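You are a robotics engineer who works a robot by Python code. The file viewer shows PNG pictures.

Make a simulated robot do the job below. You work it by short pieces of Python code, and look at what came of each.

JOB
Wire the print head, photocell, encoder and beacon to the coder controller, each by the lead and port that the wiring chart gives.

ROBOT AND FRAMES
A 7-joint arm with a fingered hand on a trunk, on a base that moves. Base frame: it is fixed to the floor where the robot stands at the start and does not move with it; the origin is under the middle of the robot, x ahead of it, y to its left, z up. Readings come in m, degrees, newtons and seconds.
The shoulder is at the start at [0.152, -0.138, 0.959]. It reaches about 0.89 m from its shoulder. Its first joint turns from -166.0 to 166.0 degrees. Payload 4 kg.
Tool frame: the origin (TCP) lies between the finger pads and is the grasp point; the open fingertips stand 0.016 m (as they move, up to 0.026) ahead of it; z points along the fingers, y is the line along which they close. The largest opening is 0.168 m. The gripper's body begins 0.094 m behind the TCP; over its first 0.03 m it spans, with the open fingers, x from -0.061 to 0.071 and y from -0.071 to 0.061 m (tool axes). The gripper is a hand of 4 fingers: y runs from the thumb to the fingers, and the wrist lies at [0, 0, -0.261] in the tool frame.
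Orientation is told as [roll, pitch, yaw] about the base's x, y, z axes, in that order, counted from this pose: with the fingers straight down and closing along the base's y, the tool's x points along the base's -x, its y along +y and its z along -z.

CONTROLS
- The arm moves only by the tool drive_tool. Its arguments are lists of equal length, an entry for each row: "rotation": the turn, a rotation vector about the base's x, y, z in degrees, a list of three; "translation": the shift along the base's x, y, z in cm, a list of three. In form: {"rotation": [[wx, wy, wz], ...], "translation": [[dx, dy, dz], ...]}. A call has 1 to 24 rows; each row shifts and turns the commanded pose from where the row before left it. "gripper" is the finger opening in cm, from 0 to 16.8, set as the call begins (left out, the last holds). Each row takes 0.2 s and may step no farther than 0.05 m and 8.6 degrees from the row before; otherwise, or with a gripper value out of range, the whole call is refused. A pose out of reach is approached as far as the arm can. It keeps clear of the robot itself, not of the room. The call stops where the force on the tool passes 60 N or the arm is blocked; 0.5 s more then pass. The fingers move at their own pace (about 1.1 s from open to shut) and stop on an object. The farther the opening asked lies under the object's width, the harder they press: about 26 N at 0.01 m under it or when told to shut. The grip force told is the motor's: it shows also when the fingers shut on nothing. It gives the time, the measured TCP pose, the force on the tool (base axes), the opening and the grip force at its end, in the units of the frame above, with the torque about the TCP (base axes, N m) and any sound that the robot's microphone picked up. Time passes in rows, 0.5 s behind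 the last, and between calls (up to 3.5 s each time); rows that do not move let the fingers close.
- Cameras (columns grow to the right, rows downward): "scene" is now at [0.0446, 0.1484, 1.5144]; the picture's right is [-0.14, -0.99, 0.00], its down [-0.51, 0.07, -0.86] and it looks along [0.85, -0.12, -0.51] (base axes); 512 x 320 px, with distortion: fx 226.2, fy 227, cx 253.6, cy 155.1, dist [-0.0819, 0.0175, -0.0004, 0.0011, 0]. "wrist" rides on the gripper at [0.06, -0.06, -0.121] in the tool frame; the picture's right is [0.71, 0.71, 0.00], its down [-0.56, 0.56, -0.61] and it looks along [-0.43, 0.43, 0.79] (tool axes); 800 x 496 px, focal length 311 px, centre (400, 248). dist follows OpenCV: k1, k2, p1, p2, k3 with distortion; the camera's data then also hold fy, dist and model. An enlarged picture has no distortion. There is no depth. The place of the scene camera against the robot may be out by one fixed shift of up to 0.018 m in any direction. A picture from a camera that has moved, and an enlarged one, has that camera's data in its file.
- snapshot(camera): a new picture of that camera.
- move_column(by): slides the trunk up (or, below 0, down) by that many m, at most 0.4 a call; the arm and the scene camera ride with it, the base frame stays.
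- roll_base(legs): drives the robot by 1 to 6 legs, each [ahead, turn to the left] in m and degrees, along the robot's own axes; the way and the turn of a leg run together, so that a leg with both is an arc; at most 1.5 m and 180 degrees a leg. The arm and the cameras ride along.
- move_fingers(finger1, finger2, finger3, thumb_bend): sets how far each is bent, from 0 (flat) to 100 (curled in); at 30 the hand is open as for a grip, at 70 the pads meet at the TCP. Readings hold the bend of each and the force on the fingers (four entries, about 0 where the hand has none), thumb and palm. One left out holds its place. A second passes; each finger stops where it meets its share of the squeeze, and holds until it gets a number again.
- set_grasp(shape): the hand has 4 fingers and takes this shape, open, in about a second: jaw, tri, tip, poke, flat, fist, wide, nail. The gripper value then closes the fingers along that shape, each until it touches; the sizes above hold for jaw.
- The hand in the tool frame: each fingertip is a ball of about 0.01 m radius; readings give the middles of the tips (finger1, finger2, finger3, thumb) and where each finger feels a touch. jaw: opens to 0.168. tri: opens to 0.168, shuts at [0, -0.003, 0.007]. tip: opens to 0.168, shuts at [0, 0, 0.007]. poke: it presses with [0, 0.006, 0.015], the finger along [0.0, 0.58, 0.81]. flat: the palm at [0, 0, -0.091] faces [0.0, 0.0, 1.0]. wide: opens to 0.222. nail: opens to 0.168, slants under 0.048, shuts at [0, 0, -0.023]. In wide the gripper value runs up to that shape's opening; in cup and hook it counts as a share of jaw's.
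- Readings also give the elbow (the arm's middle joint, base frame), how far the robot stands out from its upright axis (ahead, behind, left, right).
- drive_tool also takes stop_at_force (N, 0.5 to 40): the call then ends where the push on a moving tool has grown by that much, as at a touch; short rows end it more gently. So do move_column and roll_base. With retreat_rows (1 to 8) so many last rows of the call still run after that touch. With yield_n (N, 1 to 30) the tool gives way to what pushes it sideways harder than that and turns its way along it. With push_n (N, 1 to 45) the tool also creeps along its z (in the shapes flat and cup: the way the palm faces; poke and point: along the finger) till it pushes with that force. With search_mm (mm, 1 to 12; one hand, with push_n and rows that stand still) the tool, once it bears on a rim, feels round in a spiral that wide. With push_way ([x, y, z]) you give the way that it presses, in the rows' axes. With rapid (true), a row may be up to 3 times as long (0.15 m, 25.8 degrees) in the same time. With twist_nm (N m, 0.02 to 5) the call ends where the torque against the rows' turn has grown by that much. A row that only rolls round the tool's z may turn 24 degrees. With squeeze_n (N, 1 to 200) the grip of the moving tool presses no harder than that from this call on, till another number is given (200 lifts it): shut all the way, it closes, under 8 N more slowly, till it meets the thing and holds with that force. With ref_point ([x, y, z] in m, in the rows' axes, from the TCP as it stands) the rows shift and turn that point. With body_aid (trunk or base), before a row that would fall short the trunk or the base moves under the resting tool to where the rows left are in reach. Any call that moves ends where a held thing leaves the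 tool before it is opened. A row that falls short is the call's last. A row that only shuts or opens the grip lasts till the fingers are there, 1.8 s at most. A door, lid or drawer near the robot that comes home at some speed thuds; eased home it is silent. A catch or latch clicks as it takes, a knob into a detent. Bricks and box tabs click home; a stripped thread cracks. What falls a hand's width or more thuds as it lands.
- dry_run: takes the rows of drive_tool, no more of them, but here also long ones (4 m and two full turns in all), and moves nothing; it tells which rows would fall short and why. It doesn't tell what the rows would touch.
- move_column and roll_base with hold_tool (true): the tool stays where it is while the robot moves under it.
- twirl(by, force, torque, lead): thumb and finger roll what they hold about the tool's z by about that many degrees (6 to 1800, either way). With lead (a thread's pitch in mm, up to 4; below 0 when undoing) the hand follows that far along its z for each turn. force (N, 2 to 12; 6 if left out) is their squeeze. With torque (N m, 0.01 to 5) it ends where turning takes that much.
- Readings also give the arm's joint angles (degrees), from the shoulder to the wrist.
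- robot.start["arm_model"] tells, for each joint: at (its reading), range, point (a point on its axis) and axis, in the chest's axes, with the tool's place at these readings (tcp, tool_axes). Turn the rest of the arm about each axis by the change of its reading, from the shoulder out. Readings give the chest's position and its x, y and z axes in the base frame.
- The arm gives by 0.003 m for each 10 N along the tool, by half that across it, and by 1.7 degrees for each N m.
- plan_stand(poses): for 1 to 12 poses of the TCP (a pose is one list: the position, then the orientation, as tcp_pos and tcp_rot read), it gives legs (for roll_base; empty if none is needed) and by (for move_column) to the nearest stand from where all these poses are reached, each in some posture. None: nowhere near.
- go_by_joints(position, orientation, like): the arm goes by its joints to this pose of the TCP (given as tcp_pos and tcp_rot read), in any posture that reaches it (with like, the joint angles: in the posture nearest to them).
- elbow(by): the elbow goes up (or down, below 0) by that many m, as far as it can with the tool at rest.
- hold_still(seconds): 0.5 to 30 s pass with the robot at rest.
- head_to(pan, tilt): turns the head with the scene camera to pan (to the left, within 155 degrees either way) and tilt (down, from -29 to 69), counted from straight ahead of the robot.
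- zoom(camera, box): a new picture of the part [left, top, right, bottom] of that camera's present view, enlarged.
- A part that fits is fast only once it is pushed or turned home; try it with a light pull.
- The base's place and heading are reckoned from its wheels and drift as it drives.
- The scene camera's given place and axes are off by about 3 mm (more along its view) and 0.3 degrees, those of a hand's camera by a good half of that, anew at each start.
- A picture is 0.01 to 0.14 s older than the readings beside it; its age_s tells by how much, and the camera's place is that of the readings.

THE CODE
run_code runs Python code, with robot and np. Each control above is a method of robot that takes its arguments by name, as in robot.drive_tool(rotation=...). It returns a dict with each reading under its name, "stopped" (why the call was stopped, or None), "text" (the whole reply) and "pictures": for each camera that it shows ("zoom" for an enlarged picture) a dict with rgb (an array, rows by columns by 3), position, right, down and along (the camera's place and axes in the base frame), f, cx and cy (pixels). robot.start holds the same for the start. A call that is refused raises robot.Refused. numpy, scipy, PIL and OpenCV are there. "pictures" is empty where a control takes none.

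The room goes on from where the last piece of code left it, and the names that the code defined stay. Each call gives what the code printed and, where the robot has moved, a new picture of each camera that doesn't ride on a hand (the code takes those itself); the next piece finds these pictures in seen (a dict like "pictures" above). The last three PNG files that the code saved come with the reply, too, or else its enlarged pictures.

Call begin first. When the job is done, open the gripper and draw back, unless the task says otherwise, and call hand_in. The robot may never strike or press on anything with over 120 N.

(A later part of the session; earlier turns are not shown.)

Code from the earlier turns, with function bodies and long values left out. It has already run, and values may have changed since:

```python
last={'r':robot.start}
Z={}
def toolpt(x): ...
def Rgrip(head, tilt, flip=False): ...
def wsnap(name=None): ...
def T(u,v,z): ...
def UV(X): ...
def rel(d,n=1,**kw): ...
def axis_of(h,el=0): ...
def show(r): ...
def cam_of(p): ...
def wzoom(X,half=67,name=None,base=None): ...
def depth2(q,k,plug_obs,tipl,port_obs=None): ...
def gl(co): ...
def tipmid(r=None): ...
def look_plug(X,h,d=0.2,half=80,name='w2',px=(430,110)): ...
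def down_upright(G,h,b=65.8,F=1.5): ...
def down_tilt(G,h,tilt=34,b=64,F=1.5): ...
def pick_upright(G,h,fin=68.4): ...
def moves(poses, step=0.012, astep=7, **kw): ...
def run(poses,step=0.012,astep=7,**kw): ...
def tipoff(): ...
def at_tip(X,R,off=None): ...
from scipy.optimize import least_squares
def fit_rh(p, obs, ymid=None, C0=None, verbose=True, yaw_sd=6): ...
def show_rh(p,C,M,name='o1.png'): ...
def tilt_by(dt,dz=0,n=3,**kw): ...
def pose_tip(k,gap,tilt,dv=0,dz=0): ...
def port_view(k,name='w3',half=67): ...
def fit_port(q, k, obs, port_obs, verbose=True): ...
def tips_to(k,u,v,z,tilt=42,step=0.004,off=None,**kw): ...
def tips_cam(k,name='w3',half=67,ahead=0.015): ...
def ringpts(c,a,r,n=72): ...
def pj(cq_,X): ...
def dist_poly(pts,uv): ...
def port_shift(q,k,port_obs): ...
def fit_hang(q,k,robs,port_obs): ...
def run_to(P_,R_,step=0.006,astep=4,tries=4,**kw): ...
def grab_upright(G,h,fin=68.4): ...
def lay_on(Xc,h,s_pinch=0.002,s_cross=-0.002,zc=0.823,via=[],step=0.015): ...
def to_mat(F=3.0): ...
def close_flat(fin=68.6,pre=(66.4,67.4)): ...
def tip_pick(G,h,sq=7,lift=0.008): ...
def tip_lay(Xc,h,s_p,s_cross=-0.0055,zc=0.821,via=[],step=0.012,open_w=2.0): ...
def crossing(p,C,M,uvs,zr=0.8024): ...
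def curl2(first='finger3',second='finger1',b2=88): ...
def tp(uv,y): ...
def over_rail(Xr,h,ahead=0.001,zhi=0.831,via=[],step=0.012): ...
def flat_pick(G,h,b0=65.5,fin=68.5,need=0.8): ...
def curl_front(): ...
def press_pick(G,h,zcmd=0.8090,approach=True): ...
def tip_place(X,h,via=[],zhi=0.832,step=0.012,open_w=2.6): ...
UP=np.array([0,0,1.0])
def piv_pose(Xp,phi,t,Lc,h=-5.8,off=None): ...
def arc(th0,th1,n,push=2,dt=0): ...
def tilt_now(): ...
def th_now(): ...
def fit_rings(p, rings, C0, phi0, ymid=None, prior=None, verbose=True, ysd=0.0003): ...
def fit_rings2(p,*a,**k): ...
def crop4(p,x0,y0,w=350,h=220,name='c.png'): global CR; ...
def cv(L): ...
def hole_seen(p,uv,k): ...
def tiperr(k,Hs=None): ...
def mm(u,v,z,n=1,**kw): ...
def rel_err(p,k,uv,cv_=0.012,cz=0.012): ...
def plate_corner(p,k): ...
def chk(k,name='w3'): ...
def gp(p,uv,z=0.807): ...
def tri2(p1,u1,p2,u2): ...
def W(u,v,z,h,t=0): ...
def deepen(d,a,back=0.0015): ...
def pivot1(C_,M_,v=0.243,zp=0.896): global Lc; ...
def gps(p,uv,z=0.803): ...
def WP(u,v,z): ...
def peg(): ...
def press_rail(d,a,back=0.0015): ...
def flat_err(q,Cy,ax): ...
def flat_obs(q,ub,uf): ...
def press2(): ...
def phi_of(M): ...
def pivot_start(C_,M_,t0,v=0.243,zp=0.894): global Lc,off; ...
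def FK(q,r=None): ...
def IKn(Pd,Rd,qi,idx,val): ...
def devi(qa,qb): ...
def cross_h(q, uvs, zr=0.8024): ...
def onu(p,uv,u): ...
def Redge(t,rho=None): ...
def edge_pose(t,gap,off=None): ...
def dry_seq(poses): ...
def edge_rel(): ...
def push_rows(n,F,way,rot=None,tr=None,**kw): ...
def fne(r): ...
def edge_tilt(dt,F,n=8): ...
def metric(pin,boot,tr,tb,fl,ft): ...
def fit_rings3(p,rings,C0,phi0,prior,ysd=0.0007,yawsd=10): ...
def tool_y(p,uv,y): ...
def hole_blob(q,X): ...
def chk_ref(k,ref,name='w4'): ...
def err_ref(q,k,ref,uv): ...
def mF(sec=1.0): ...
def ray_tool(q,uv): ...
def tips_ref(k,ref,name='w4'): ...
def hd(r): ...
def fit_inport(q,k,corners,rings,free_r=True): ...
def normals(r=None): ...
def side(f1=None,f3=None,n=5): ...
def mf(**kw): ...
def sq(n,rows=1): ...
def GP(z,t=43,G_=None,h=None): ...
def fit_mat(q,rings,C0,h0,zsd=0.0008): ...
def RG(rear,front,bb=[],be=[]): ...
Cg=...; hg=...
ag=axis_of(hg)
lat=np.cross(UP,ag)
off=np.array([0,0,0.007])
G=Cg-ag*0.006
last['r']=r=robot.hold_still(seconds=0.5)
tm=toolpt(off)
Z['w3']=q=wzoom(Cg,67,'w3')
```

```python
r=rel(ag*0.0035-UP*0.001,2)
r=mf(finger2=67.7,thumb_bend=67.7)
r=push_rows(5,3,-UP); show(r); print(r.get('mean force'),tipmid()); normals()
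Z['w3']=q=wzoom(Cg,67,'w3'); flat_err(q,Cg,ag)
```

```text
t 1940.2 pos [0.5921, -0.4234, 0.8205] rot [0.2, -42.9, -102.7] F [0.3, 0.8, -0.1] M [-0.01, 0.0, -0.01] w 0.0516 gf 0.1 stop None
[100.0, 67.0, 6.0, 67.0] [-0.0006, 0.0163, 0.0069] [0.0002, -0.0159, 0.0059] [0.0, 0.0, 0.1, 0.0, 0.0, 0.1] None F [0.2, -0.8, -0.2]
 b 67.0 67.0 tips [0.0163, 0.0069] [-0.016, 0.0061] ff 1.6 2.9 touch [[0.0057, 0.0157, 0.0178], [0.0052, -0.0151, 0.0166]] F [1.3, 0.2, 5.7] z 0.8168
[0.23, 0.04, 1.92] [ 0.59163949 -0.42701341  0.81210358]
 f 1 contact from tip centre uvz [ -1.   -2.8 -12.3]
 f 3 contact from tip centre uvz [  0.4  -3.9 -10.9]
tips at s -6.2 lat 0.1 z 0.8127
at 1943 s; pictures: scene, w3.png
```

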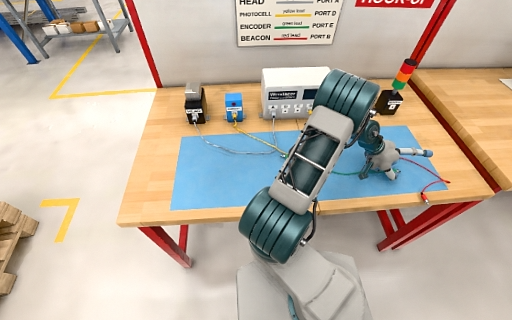

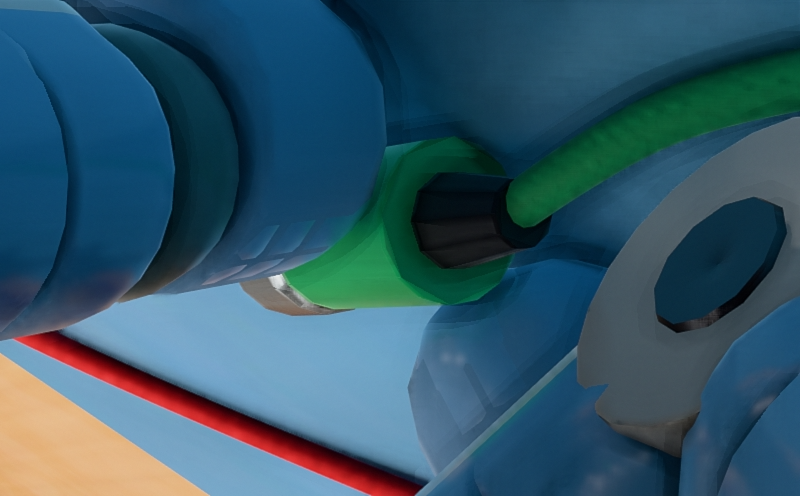

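```python
sq(8)
r=mf(finger2=73,thumb_bend=73); normals()
r=mf(finger2=73,thumb_bend=73); normals()
r=push_rows(4,4,-UP); show(r); print(r.get('mean force'),tipmid()); normals()
Z['w3']=q=wzoom(Cg,67,'w3')
```

```text
[100.0, 67.0, 6.0, 69.0] [0.0006, 0.0156, 0.0064] [-0.0002, -0.0144, 0.0063] [0.0, 3.2, 0.0, 0.0, 4.0, 0.0] [None, [0.0043, 0.0115, 0.0146], None, [0.004, -0.0117, 0.0167]] F [0.3, 1.2, 4.2]
 f 1 contact from tip centre uvz [-4.5 -2.4 -8.5]
 f 3 contact from tip centre uvz [  2.1  -4.4 -10.5]
[100.0, 67.0, 6.0, 71.0] [-0.0003, 0.0165, 0.006] [-0.0006, -0.0104, 0.0068] [0.0, 11.5, 0.1, 0.0, 6.9, 0.0] [None, [0.0028, 0.0118, 0.0139], None, [0.002, -0.0042, 0.0092]] F [-1.3, 1.5, 4.1]
 f 1 contact from tip centre uvz [-5.1 -2.5 -7.9]
 f 3 contact from tip centre uvz [ 6.2 -0.6 -3.5]
 b 66.0 69.0 tips [0.0175, 0.0082] [-0.0091, 0.007] ff 8.6 5.8 touch [[0.0028, 0.012, 0.0112], [0.0017, -0.0035, 0.0086]] F [-0.8, 0.9, 2.2] z 0.8176
[-1.55, 0.61, 4.46] [ 0.59415491 -0.42921259  0.81185786]
 f 1 contact from tip centre uvz [-5.5  0.5 -3.9]
 f 3 contact from tip centre uvz [ 5.5 -0.8 -2.1]
at 1947 s; pictures: scene, w3.png
```

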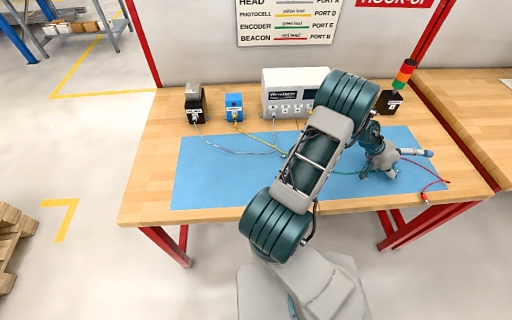

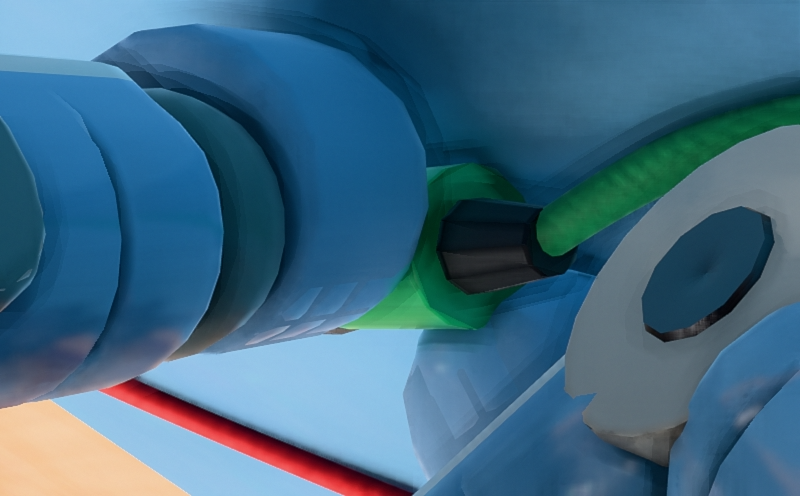

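```python
r=push_rows(3,4,-UP,squeeze_n=4); show(r); normals()
r=rel([0,0,0.008],6); show(r); normals()
r=robot.hold_still(seconds=1); last['r']=r; show(r); normals()
Z['w3']=q=wzoom(tipmid(),67,'w3')
```

```text
b 66.0 71.0 tips [0.0157, 0.0077] [-0.0102, 0.0067] ff 7.1 3.9 touch [[0.0039, 0.0136, 0.0142], [0.002, -0.0028, 0.0087]] F [-0.2, 0.9, 5.0] z 0.8182
 f 1 contact from tip centre uvz [-2.2 -1.  -7.7]
 f 3 contact from tip centre uvz [ 7.4 -0.7 -3. ]
t 1948.9 pos [0.5932, -0.4232, 0.8231] rot [-0.3, -43.1, -102.9] F [0.5, -0.3, 0.6] M [0.01, -0.03, 0.0] w 0.0477 gf 0.5 stop None
 b 67.0 73.0 tips [0.0143, 0.0075] [-0.0075, 0.0054] ff 0.5 0.4 touch [[0.0041, 0.0082, 0.0119], [0.0044, -0.0016, 0.0109]] F [0.5, -0.3, 0.6] z 0.8231
 f 1 contact from tip centre uvz [-6.   1.  -6.2]
 f 3 contact from tip centre uvz [ 5.8 -1.2 -7.2]
 b 67.0 73.0 tips [0.0143, 0.0075] [-0.0075, 0.0054] ff 0.7 0.6 touch [[0.0036, 0.0085, 0.0127], [0.004, -0.002, 0.0107]] F [0.1, -0.3, -0.3] z 0.8231
 f 1 contact from tip centre uvz [-5.9  0.  -6.4]
 f 3 contact from tip centre uvz [ 5.4 -1.2 -6.8]
at 1950 s; pictures: scene, w3.png
```

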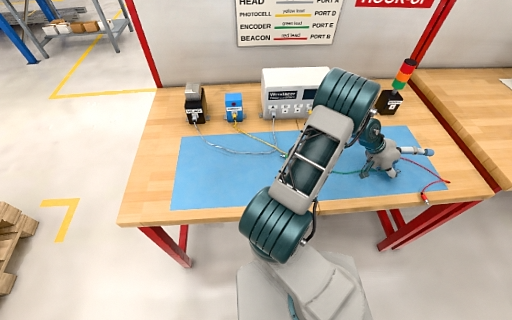

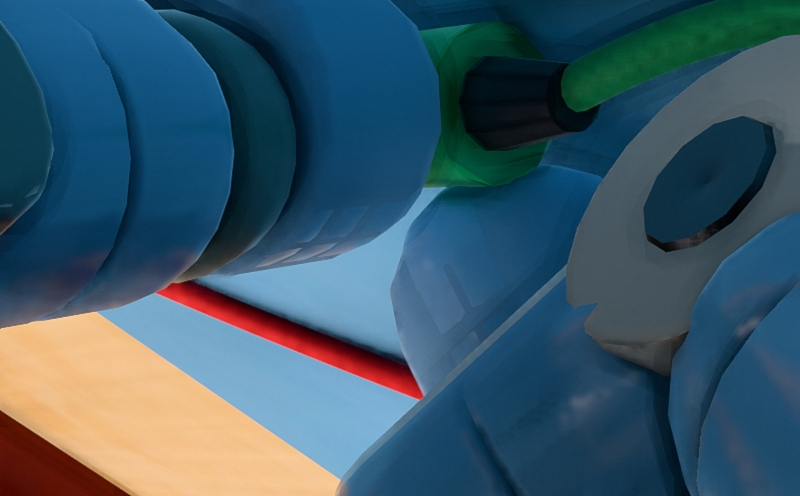

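```python
sq(200); r=mf(finger2=58,thumb_bend=58)
r=run([GP(0.84,43),GP(0.865,25),GP(0.87,6)],step=0.012,astep=6)
side(f1=0); side(f3=100)
r=mf(finger2=60,thumb_bend=60); print(r['fingertips'],r['joint angles'],r['tcp_rot'])
r=run([(at_tip(np.r_[G[:2],0.85],Rgrip(hg,6),off)-0.02*lat,Rgrip(hg,6))],step=0.012)
last['r']=robot.hold_still(seconds=0.5)
wsnap('w1'); Z['w2']=wzoom(Cg,67,'w2')
```

```text
[100.0, 59.0, 6.0, 57.0] [0.0003, 0.0326, 0.0078] [0.0002, -0.0373, 0.0068] [0.0, 0.1, 0.0, 0.1, 0.0, 0.0] None F [1.0, 0.8, 0.9]
[1.0, 57.0, 6.0, 57.0] [[0.1266, -0.0001, -0.0152], [-0.0002, 0.0365, 0.007], [-0.1238, -0.0002, -0.0132], [0.0002, -0.0373, 0.0068]] [0.0, 0.0, 0.0, 0.0, 0.0, 0.1] None
[1.0, 57.0, 100.0, 57.0] [[0.1266, -0.0001, -0.0152], [-0.0002, 0.0365, 0.007], [0.0227, -0.0003, -0.0525], [0.0002, -0.0373, 0.0068]] [0.1, 0.0, 0.0, 0.1, 0.0, 0.1] None
[1.0, 60.0, 100.0, 60.0] [0.0005, 0.0313, 0.0069] [-0.0002, -0.0305, 0.0073] [0.0, 0.0, 0.0, 0.0, 0.0, 0.0] None F [-0.8, 0.1, -0.2]
[[0.1266, -0.0001, -0.0152], [0.0005, 0.0313, 0.0069], [0.0227, -0.0003, -0.0525], [-0.0002, -0.0305, 0.0073]] [-13.2, 73.7, 32.6, 86.4, 6.3, 55.9, -57.8] [0.2, -5.9, -102.7]
at 1969 s; pictures: scene, w1.png, w2.png
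```

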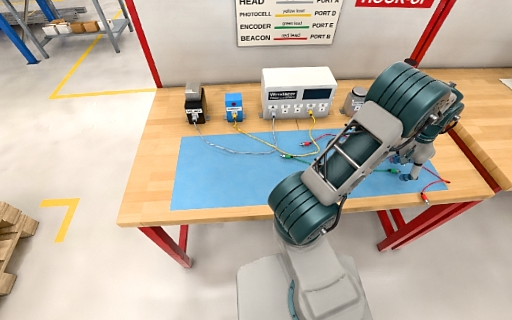

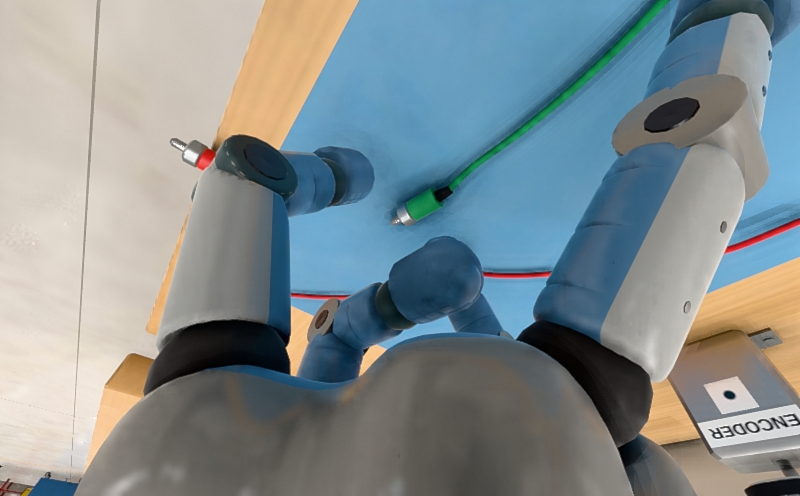

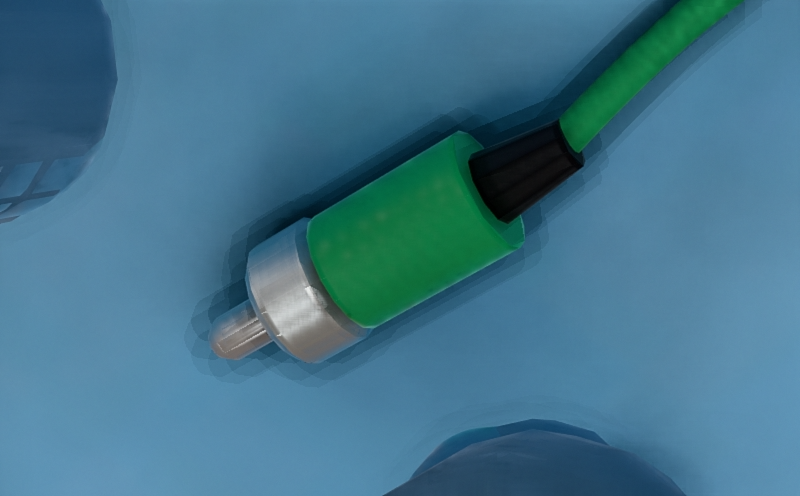

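```python
q=Z['w2']; Cg,ag,e=flat_obs(q,(570,143),(343,272)); hg=np.degrees(np.arctan2(ag[1],ag[0])); lat=np.cross(UP,ag); G=Cg-ag*0.006
r=mf(finger2=65.5,thumb_bend=65.5)
r=run([GP(0.835,7),GP(0.8165,7)],step=0.008,astep=4); last['r']=r=robot.hold_still(seconds=0.5)
tm=toolpt(off); print(((tm-G)@ag*1e3).round(1),((tm-G)@lat*1e3).round(1),tm[2],r['finger forces'])
Z['w3']=q=wzoom(Cg,67,'w3'); flat_err(q,Cg,ag)
```

```text
L 29.0 head -110.3
tips at s -1.7 lat -23.4 z 0.8501
[1.0, 65.0, 100.0, 65.0] [-0.0005, 0.0199, 0.0071] [0.0, -0.0203, 0.0065] [0.0, 0.0, 0.0, 0.0, 0.1, 0.0] None F [1.1, -0.5, 0.8]
-1.3 0.4 0.8167537187541818 [0.0, 0.0, 0.1, 0.1, 0.0, 0.0]
tips at s -7.7 lat 1.7 z 0.8170
at 1972 s; pictures: scene, w3.png
```

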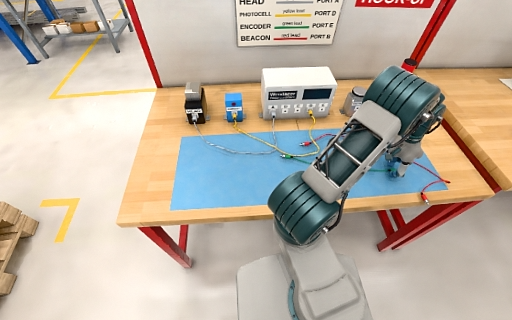

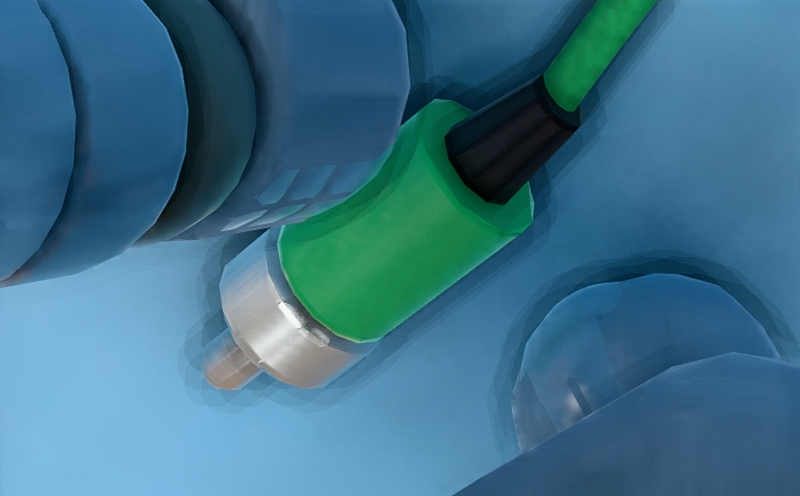

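```python
C2,a2,e=flat_obs(q,(562,100),(328,278))
r=rel(ag*(-0.006-e@ag)-lat*(e@lat)-UP*0.0025,2)
r=mf(finger2=67.7,thumb_bend=67.7)
r=push_rows(5,2.5,-UP); show(r); print(r.get('mean force'),tipmid())
sq(6)
r=mf(finger2=73,thumb_bend=73); normals()
r=mf(finger2=73,thumb_bend=73); normals()
r=push_rows(3,3.5,-UP,squeeze_n=4); show(r); print(r.get('mean force'),tipmid()); normals()
r=rel([0,0,0.008],6); show(r); normals()
r=robot.hold_still(seconds=1); last['r']=r; show(r); normals()
Z['w3']=q=wzoom(tipmid(),67,'w3')
```

```text
L 29.8 head -111.0
tips at s -8.0 lat 0.7 z 0.8170
t 1972.8 pos [0.5948, -0.4284, 0.8197] rot [-0.3, -7.1, -110.7] F [0.0, -0.8, -0.6] M [0.02, 0.01, -0.01] w 0.1142 gf 0.0 stop None
[1.0, 67.0, 100.0, 67.0] [0.0003, 0.0166, 0.007] [-0.0001, -0.0164, 0.0071] [0.1, 0.1, 0.1, 0.0, 0.1, 0.1] None F [-0.5, -0.1, 0.5]
 b 67.0 66.0 tips [0.0147, 0.0071] [-0.0171, 0.0075] ff 3.1 0.0 touch [[0.006, 0.0155, 0.0185]] F [1.2, -0.4, 2.5] z 0.8174
[0.08, -0.13, 1.17] [ 0.5940415  -0.4293244   0.81015965]
[1.0, 67.0, 100.0, 68.0] [0.0003, 0.0152, 0.0063] [-0.0006, -0.014, 0.0071] [0.0, 2.3, 0.0, 0.1, 3.1, 0.0] [None, [0.0041, 0.0138, 0.0164], None, [0.0044, -0.0124, 0.0164]] F [-0.7, 0.2, 4.2]
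 f 1 contact from tip centre uvz [ -0.7   2.8 -10.5]
 f 3 contact from tip centre uvz [ 2.5  3.3 -9.9]
[1.0, 67.0, 100.0, 69.0] [0.0003, 0.0152, 0.0063] [0.0001, -0.0133, 0.0085] [0.1, 1.8, 0.0, 0.0, 8.0, 0.0] [None, [-0.0008, 0.0083, 0.011], None, [0.0039, -0.0113, 0.0168]] F [-1.0, 1.2, 6.5]
 f 1 contact from tip centre uvz [-7.1  0.2 -4.5]
 f 3 contact from tip centre uvz [ 2.6  2.1 -8.7]
 b 67.0 69.0 tips [0.0152, 0.0063] [-0.0133, 0.0085] ff 1.6 5.3 touch [[0.0008, 0.0079, 0.0106], [0.0043, -0.0119, 0.0162]] F [-1.1, 0.5, 4.0] z 0.8203
[-0.66, 0.62, 4.19] [ 0.59391403 -0.42808603  0.81292754]
 f 1 contact from tip centre uvz [-7.1  1.9 -4.3]
 f 3 contact from tip centre uvz [ 2.2  2.8 -8.2]
t 1979.9 pos [0.5935, -0.4282, 0.8258] rot [-0.2, -6.9, -110.8] F [-0.3, -0.1, -1.0] M [0.0, 0.01, -0.03] w 0.1137 gf 0.0 stop None
 b 69.0 70.0 tips [0.0124, 0.0054] [-0.0133, 0.0085] ff 0.0 0.0 touch [] F [-0.3, -0.1, -1.0] z 0.8258
 b 69.0 70.0 tips [0.0124, 0.0054] [-0.0133, 0.0085] ff 0.0 0.0 touch [] F [-0.6, 0.8, 0.0] z 0.8257
at 1981 s; pictures: scene, w3.png
```

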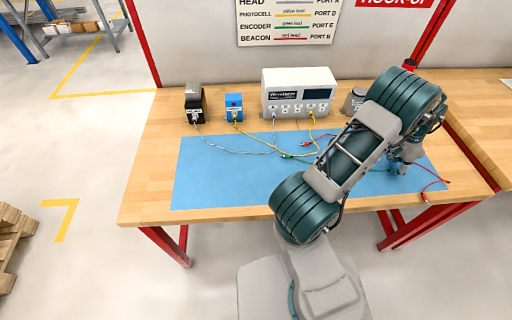

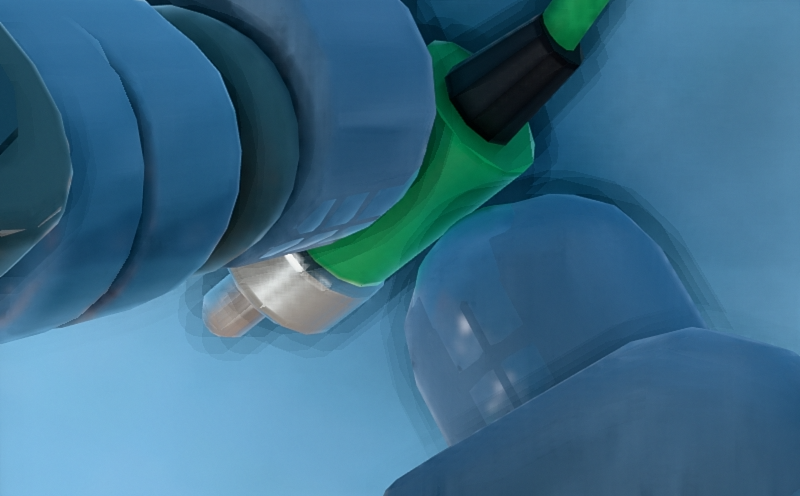

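```python
sq(200); r=mf(finger2=58,thumb_bend=58)
r=run([GP(0.86,0),GP(0.90,0)],step=0.015,astep=6)
side(f3=10)
r=robot.set_grasp(shape='tip'); last['r']=r
r=robot.drive_tool(rotation=[[0,0,0]]*3,translation=[[0,0,0]]*3,gripper=2.4,squeeze_n=7); last['r']=r; print(r['bend'])
Z['w2']=look_plug(T(-0.25,-0.36,0.805),-95,d=0.24,half=130); last['r']=robot.hold_still(seconds=0.5)
```

```text
[1.0, 59.0, 100.0, 57.0] [-0.0002, 0.0332, 0.0056] [-0.0003, -0.0366, 0.0059] [0.1, 0.0, 0.0, 0.1, 0.0, 0.0] None F [-0.2, -0.3, 0.5]
[1.0, 57.0, 10.0, 57.0] [[0.1266, -0.0001, -0.0152], [0.0003, 0.0369, 0.0064], [-0.1186, 0.0007, -0.0068], [-0.0003, -0.0366, 0.0059]] [0.0, 0.0, 0.1, 0.0, 0.0, 0.0] None
[5.0, 64.0, 4.0, 65.0]
at 1997 s; pictures: scene, w1.png, w2.png
```

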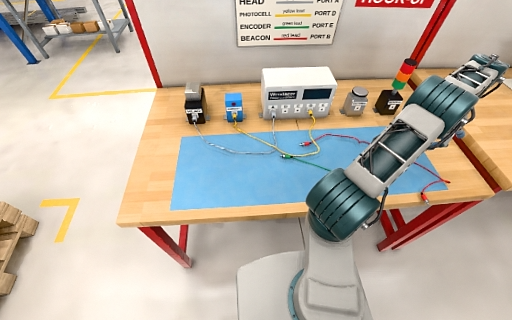

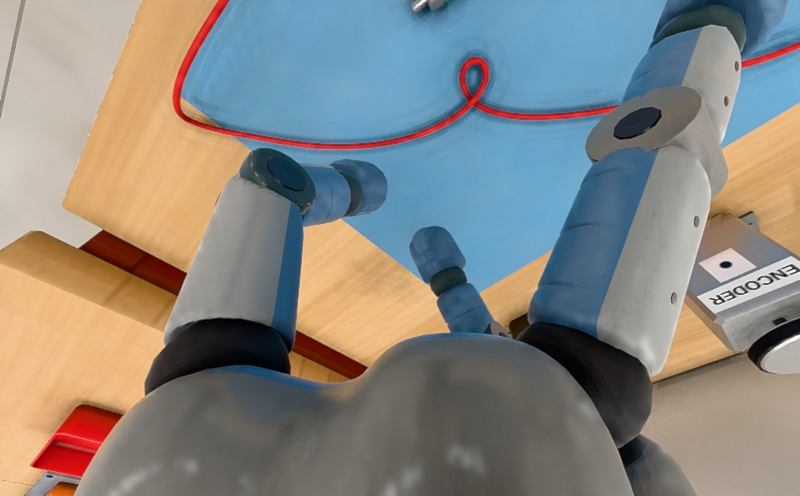

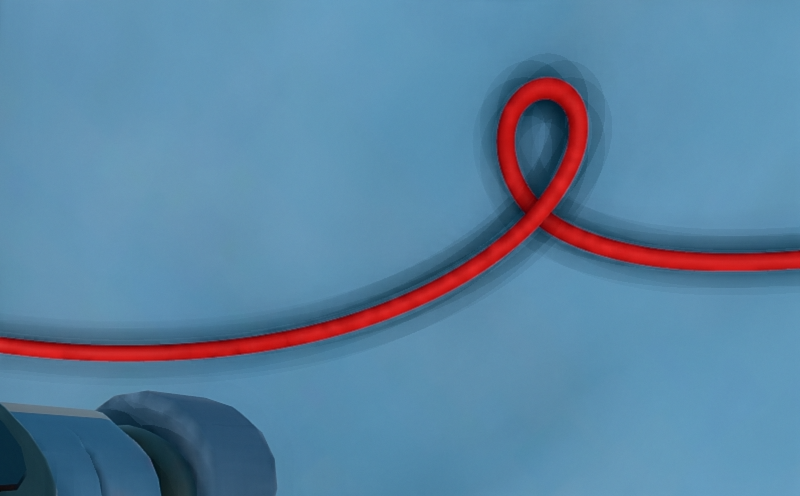

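```python
q=Z['w2']; w=Z['w1']
pts=[gp(q,uv,0.8024) for uv in [(0,345),(100,353),(200,350),(280,340),(380,313),(620,252),(700,261),(800,260)]]
for a,b in zip(pts[:-1],pts[1:]): print(UV(a).round(3),round(np.degrees(np.arctan2(*(b-a)[[1,0]])),1))
pts2=[gp(w,uv,0.8024) for uv in [(505,116),(550,117),(612,110),(745,63),(800,45)]]
for a,b in zip(pts2[:-1],pts2[1:]): print(UV(a).round(3),round(np.degrees(np.arctan2(*(b-a)[[1,0]])),1))
Z['w2']=look_plug(Cg,hg,d=0.2,half=67); last['r']=robot.hold_still(seconds=0.5)
```

```text
[-0.3   -0.449  0.802] 35.2
[-0.281 -0.432  0.802] 41.7
[-0.264 -0.414  0.802] 47.1
[-0.251 -0.398  0.802] 55.0
[-0.239 -0.375  0.802] 54.2
[-0.21  -0.325  0.802] 33.9
[-0.195 -0.313  0.802] 40.5
[-0.206 -0.323  0.802] 38.7
[-0.182 -0.3    0.802] 46.3
[-0.155 -0.265  0.802] 61.2
[-0.123 -0.191  0.802] 59.4
at 1999 s; pictures: scene, w1.png, w2.png
```

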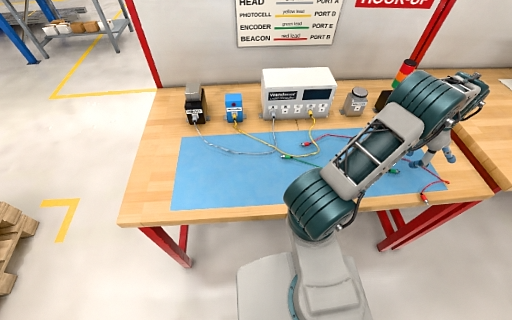

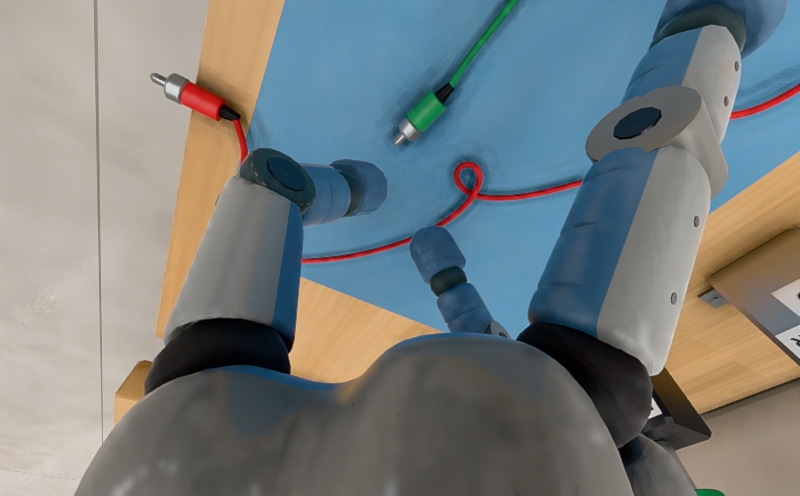

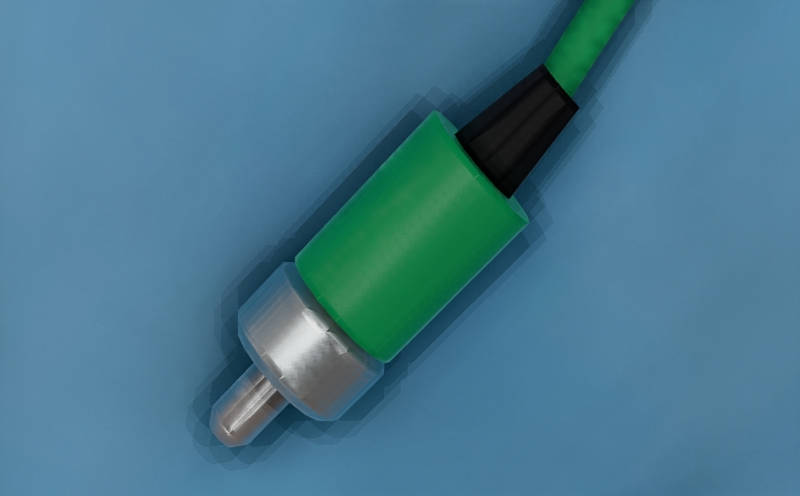

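```python
q=Z['w2']; Cg,ag,e=flat_obs(q,(561,87),(342,312)); hg=np.degrees(np.arctan2(ag[1],ag[0])); G=Cg-ag*0.005
Xr=(pts[1]+pts[2])/2; hr=41.7-180+35
ok=tip_pick(G,hg,4); print(ok)
if ok:
    over_rail(Xr,hr,ahead=-0.001,step=0.015)
    Z['w3']=wzoom(tipmid(),67,'w3')
```

```text
L 29.2 head -109.2
tips at s 36.1 lat 11.8 z 0.8726
t 2001.6 pos [0.5988, -0.4287, 0.8223] rot [-0.2, 0.1, -109.5] F [-0.2, -0.9, -0.6] M [0.01, 0.02, 0.02] w 0.0235 gf 0.0 stop None
t 2003.1 pos [0.5981, -0.4278, 0.8186] rot [-0.2, 0.1, -109.5] F [-0.1, -0.3, -0.1] M [-0.03, 0.03, -0.02] w 0.0237 gf 0.0 stop stopped in row 5: the force on the tool changed by as much as was asked; the commanded pose now lies on the row's line, as far along as the tool got
tips [ 0.5975 -0.428   0.8116] err [-0.3  0.8]
 b 68.0 68.0 tips [0.0133, 0.0068] [-0.0121, 0.007] ff 5.7 4.6 touch [[-0.0009, 0.0091, 0.0113], [-0.0004, -0.0057, 0.0094]] F [-0.1, 0.1, 1.6] z 0.8177
[ 0.60019163 -0.42839065  0.81079915]
t 2005.8 pos [0.598, -0.4285, 0.825] rot [-0.2, 0.1, -109.5] F [-0.4, 0.1, 0.4] M [0.04, 0.05, 0.01] w 0.009 gf 4.4 stop None
 b 68.0 68.0 tips [0.0133, 0.0068] [-0.0121, 0.007] ff 4.1 4.1 touch [[-0.0003, 0.0072, 0.0091], [-0.0007, -0.0064, 0.0081]] F [-0.4, 0.1, 0.4] z 0.825
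True
 b 68.0 68.0 tips [0.0133, 0.0068] [-0.0121, 0.007] ff 3.9 4.2 touch [[0.0006, 0.0064, 0.0092], [0.0001, -0.0051, 0.0087]] F [-0.1, -0.5, -0.3] z 0.8261
tips [ 0.6018 -0.5543  0.8192] aim [ 0.6019 -0.5529  0.8024]
at 2009 s; pictures: scene, w3.png
```

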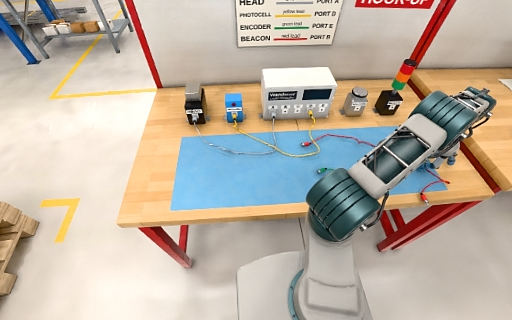

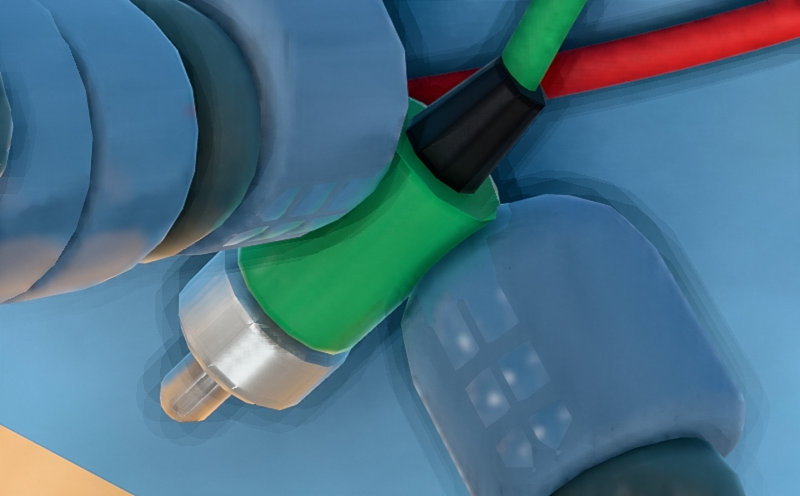

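```python
q=Z['w3']; x,n_,f_=cross_h(q,[(560,72),(790,20)])
```

```text
rail -1.8 mm ahead of pinch, angle 30, tips z 0.8184
at 2009 s; pictures: none, as the robot has not moved
```

```python
r=rel(-f_*0.002-UP*0.0015,2)
r=rel([0,0,-0.005],10,stop_at_force=1.0); show(r); print(tipmid())
Z['w4']=wzoom(tipmid(),67,'w4')
r=robot.drive_tool(rotation=[[0,0,0]]*2,translation=[[0,0,0]]*2,gripper=1.9); last['r']=r; show(r); hd(r)
last['r']=r=robot.hold_still(seconds=1.0); show(r)
Z['w3']=wzoom(tipmid(),67,'w3')
```

```text
t 2009.2 pos [0.6041, -0.5521, 0.8238] rot [0.1, 0.3, -103.3] F [-0.5, 0.4, -0.7] M [0.0, 0.02, 0.0] w 0.009 gf 4.0 stop None
t 2011.8 pos [0.6035, -0.5513, 0.8214] rot [0.1, 0.3, -103.3] F [-0.3, 0.1, 0.9] M [0.03, 0.0, 0.0] w 0.0072 gf 3.7 stop stopped in row 10: the force on the tool changed by as much as was asked; the commanded pose now lies on the row's line, as far along as the tool got
 b 68.0 69.0 tips [0.0134, 0.0056] [-0.0139, 0.0068] ff 4.5 4.8 touch [[0.0004, 0.0071, 0.0085], [0.0002, -0.0062, 0.01]] F [-0.3, 0.1, 0.9] z 0.8214
[ 0.60330921 -0.55106741  0.81520044]
 b 65.0 65.0 tips [0.0191, 0.0069] [-0.0193, 0.0077] ff 0.0 0.0 touch [] F [0.7, 0.0, -0.2] z 0.8209
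 b 65.0 65.0 tips [0.0191, 0.0069] [-0.0188, 0.0057] ff 0.0 0.1 touch [] F [0.0, 0.1, 0.3] z 0.8209
at 2014 s; pictures: scene, w4.png, w3.png
```

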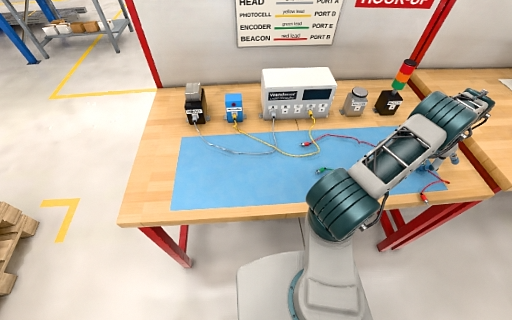

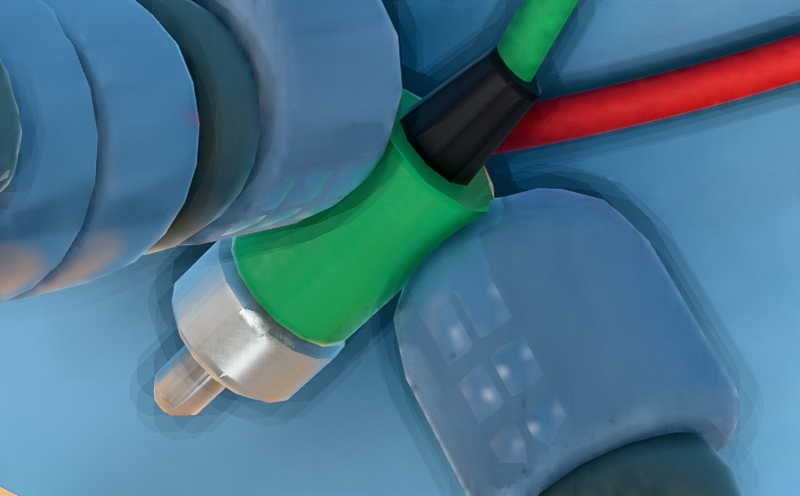

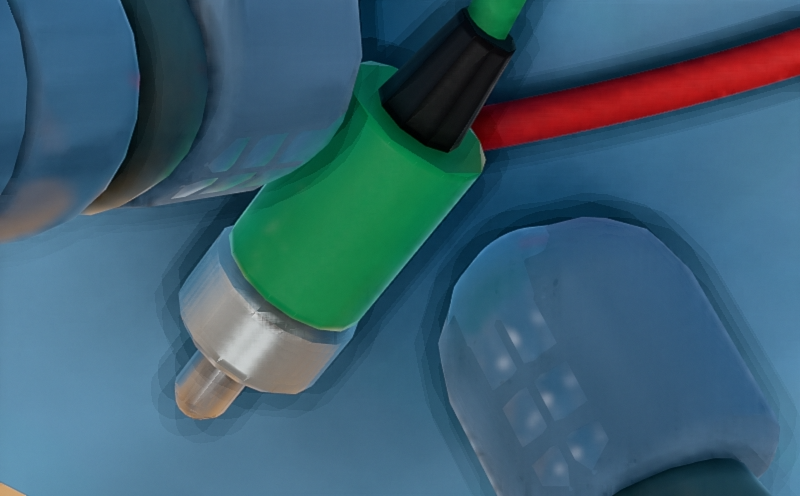

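```python
qa=Z['w3']
r=robot.drive_tool(rotation=[[0,0,0]]*2,translation=[[0,0,0]]*2,gripper=2.6); last['r']=r
r=rel([0,0,0.04],4)
Xc=tipmid(); Xc[2]=0.81
r=mf(finger2=57,thumb_bend=57); sq(200); side(f1=100,f3=5)
r=mf(finger2=60,thumb_bend=60)
r=rel(-np.cross(UP,f_)*0.02,2); last['r']=robot.hold_still(seconds=0.5)
Z['w2']=wzoom(Xc,67,'w2')
```

```text
t 2016.4 pos [0.5997, -0.5503, 0.8596] rot [0.1, 0.3, -103.3] F [0.3, 0.0, -0.7] M [-0.02, -0.02, 0.01] w 0.0262 gf 0.1 stop None
[4.0, 63.0, 5.0, 61.0] [-0.0002, 0.0245, 0.0066] [0.0011, -0.0277, 0.0061] [0.1, 0.0, 0.1, 0.0, 0.0, 0.0] None F [0.2, 0.1, -0.1]
[96.0, 56.0, 7.0, 56.0] [[-0.0244, -0.0005, -0.044], [0.0, 0.0391, 0.0064], [-0.1232, 0.0003, -0.0118], [0.0, -0.0387, 0.0054]] [0.1, 0.0, 0.0, 0.0, 0.1, 0.0] None
[100.0, 60.0, 7.0, 59.0] [-0.0001, 0.031, 0.008] [0.0001, -0.0309, 0.006] [0.0, 0.0, 0.1, 0.0, 0.0, 0.1] None F [0.6, 0.5, 0.0]
t 2026.5 pos [0.582, -0.5442, 0.8624] rot [0.2, 0.3, -103.3] F [0.6, -0.1, 0.1] M [0.03, 0.0, 0.01] w 0.0553 gf 0.1 stop None
at 2027 s; pictures: scene, w2.png
```

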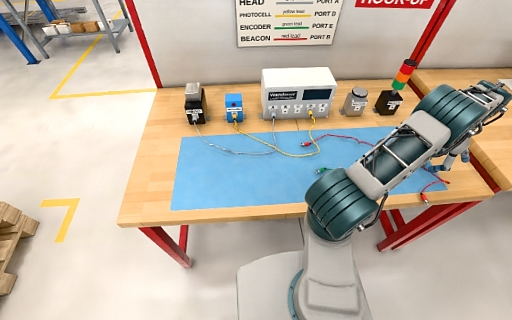

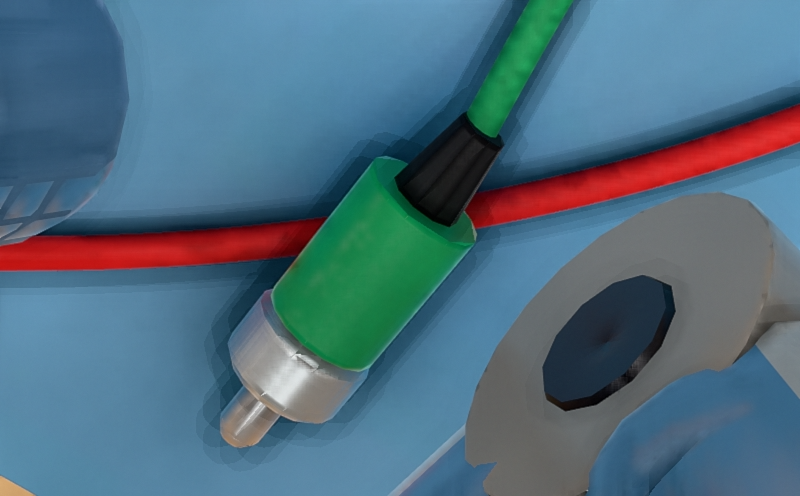

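```python
def fit_rail(q,rings,C0,h0,rail=None,zsd=0.0006,elsd=10,el0=-8):
    c=cam_of(q); tt=np.linspace(0,2*np.pi,73)
    def res(x):
        C=x[:3]*1e-3; a=axis_of(x[3],x[4]); b=np.cross(UP,a); b/=np.linalg.norm(b); cc=np.cross(a,b); out=[]
        for s,rad,uvs in rings:
            uv=pj(c,C+a*s+rad*(np.outer(np.cos(tt),b)+np.outer(np.sin(tt),cc)))
            for g in uvs:
                g=np.array(g,float); A,B=uv[:-1],uv[1:]; t=np.clip(((g-A)*(B-A)).sum(1)/((B-A)**2).sum(1),0,1)
                out.append(np.linalg.norm(A+(B-A)*t[:,None]-g,axis=1).min()/2)
        return np.r_[out,((C+a*0.016)[2]-0.8075)/zsd,(x[4]-el0)/elsd]
    o=least_squares(res,np.r_[np.array(C0)*1e3,h0,el0]); C=o.x[:3]*1e-3; a=axis_of(o.x[3],o.x[4])
    print('rms %.1f'%(2*np.sqrt(np.mean(o.fun**2))),C.round(4),'head %.1f el %.1f'%(o.x[3],o.x[4]))
    P,R=q['tcp']; e=P+R@tipoff()-C; b=np.cross(UP,a); b/=np.linalg.norm(b); print('tips s %.1f lat %.1f up %.1f'%(e@a*1e3,e@b*1e3,e@np.cross(a,b)*1e3))
    if rail:
        A,B=[gp(q,uv,0.8024) for uv in rail]; dr=(B-A)/np.linalg.norm(B-A); s,t=np.linalg.solve(np.c_[a[:2],-dr[:2]],(A-C)[:2])
        print('rail crosses at s %.1f angle %.0f, axis z there %.4f'%(s*1e3,np.degrees(np.arccos(abs(a[:2]@dr[:2])/np.linalg.norm(a[:2]))),(C+a*s)[2]))
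    return C,o.x[3],o.x[4]
q=Z['w2']; crop4(q,200,90,w=340,h=370)
```

```text
at 2027 s; pictures: c.png
```

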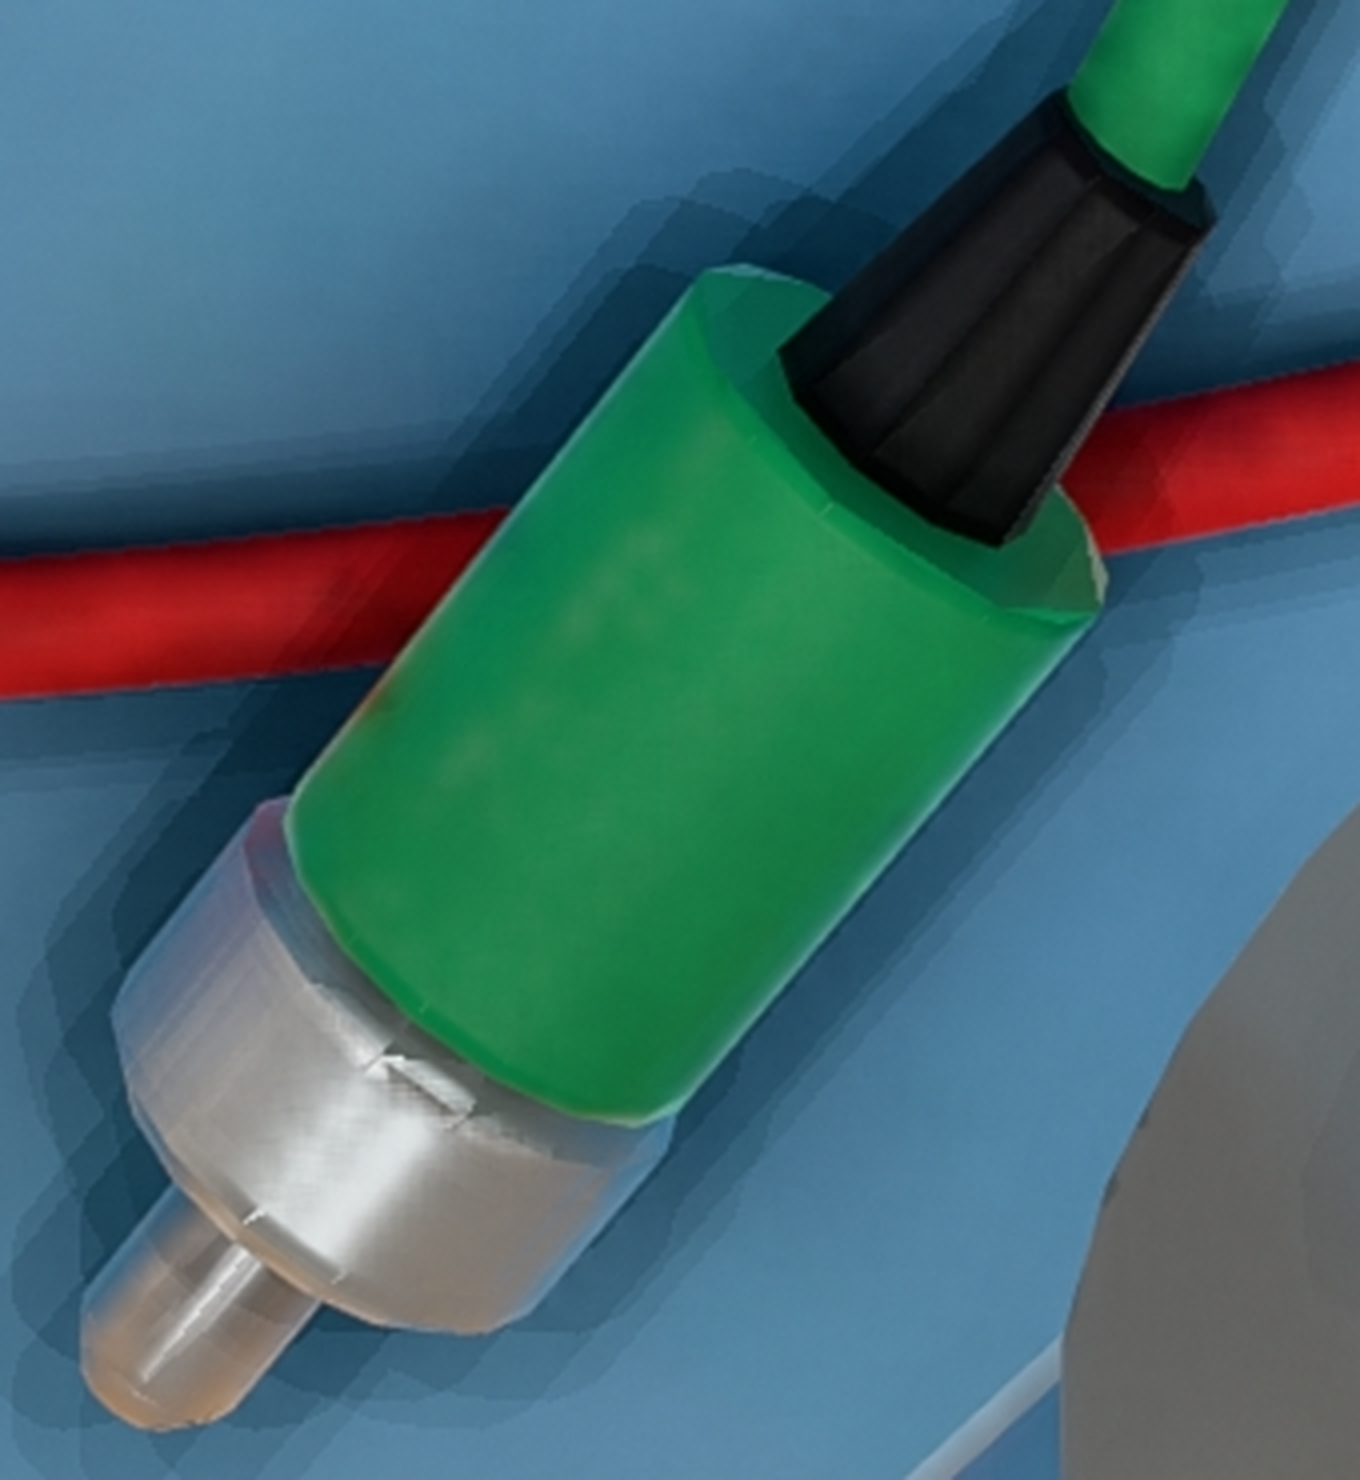

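```python
rings=RG(cv([(742,263),(703,275),(700,345),(745,435),(822,515),(915,580),(1000,622),(1070,628),(1105,590),(1085,520),(810,285)]),
 cv([(285,820),(297,880),(345,955),(420,1025),(500,1085),(575,1118),(640,1125)]),
 cv([(778,350),(795,400),(862,472),(940,525),(1000,547)]), cv([(1062,88),(1045,105),(1085,175),(1140,222),(1200,235),(1215,215)]))
Cg,hg,eg=fit_rail(q,rings,Xc,-103,rail=[(270,243),(520,205)])
```

```text
rms 1.3 [ 0.6014 -0.5578  0.8077] head -92.0 el -1.3
tips s -12.5 lat -20.1 up 48.0
rail crosses at s -2.4 angle 46, axis z there 0.8078
at 2027 s; pictures: none, as the robot has not moved
```

```python
Cg,hg,eg=fit_rail(q,rings,Xc,-103,rail=[(270,243),(520,205)],zsd=0.02)
ringsA=RG([(372,62),(358,68),(362,95),(385,130),(415,157),(450,175),(476,176),(485,160)],[(231,236),(234,258),(252,285),(282,310),(312,326),(338,330),(354,322)],[(379,88),(382,102),(402,128),(425,145),(448,152)],[(463,8),(459,14),(472,38),(505,54),(515,47)])
Ca,ha,ea=fit_rail(qa,ringsA,Xc,-103,rail=[(500,125),(700,80)],zsd=0.02)
print(tri2(q,(484,129),qa,(488,30)),tri2(q,(236,432),qa,(200,397)))
```

```text
rms 1.3 [ 0.6015 -0.5579  0.8075] head -92.0 el -1.3
tips s -12.6 lat -20.2 up 48.2
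rail crosses at s -2.6 angle 46, axis z there 0.8075
rms 1.7 [ 0.6026 -0.5568  0.8067] head -92.9 el 0.9
tips s -6.0 lat 0.5 up 8.0
rail crosses at s -2.4 angle 41, axis z there 0.8067
[ 0.61082124 -0.54609417  0.78436168] [ 0.60581323 -0.59518143  0.79258492]
at 2027 s; pictures: none, as the robot has not moved
```

```python
off=np.array([0,0,0.007]); hg=-92.5; ag=axis_of(hg); lat=np.cross(UP,ag); G=Cg-ag*0.004
r=mf(finger2=62,thumb_bend=62)
path=[GP(0.86,20),GP(0.85,43),GP(0.830,43)]; dry_seq(path)
r=run(path,step=0.012,astep=6); last['r']=r=robot.hold_still(seconds=0.5); print(r['joint angles'],r['tcp_rot'],r['force'],r['finger forces'],tipmid())
wsnap('w1'); Z['w3']=wzoom(Cg,67,'w3')
```

```text
[100.0, 62.0, 7.0, 62.0] [-0.0005, 0.025, 0.0071] [-0.0001, -0.0254, 0.0052] [0.1, 0.0, 0.1, 0.0, 0.0, 0.0] None F [0.2, 0.3, 0.5]
every row is in reach
fingertips at the last pose, as now bent (base frame): [[0.603, -0.532, 0.888], [0.628, -0.557, 0.829], [0.599, -0.633, 0.927], [0.577, -0.554, 0.83]]
[-19.1, 74.3, 46.3, 89.0, 21.6, 6.1, -67.7] [-0.3, -43.1, -92.0] [-0.5, 0.7, 0.0] [0.0, 0.1, 0.0, 0.1, 0.0, 0.0] [ 0.60321367 -0.55440961  0.82901531]
at 2031 s; pictures: scene, w1.png, w3.png
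```

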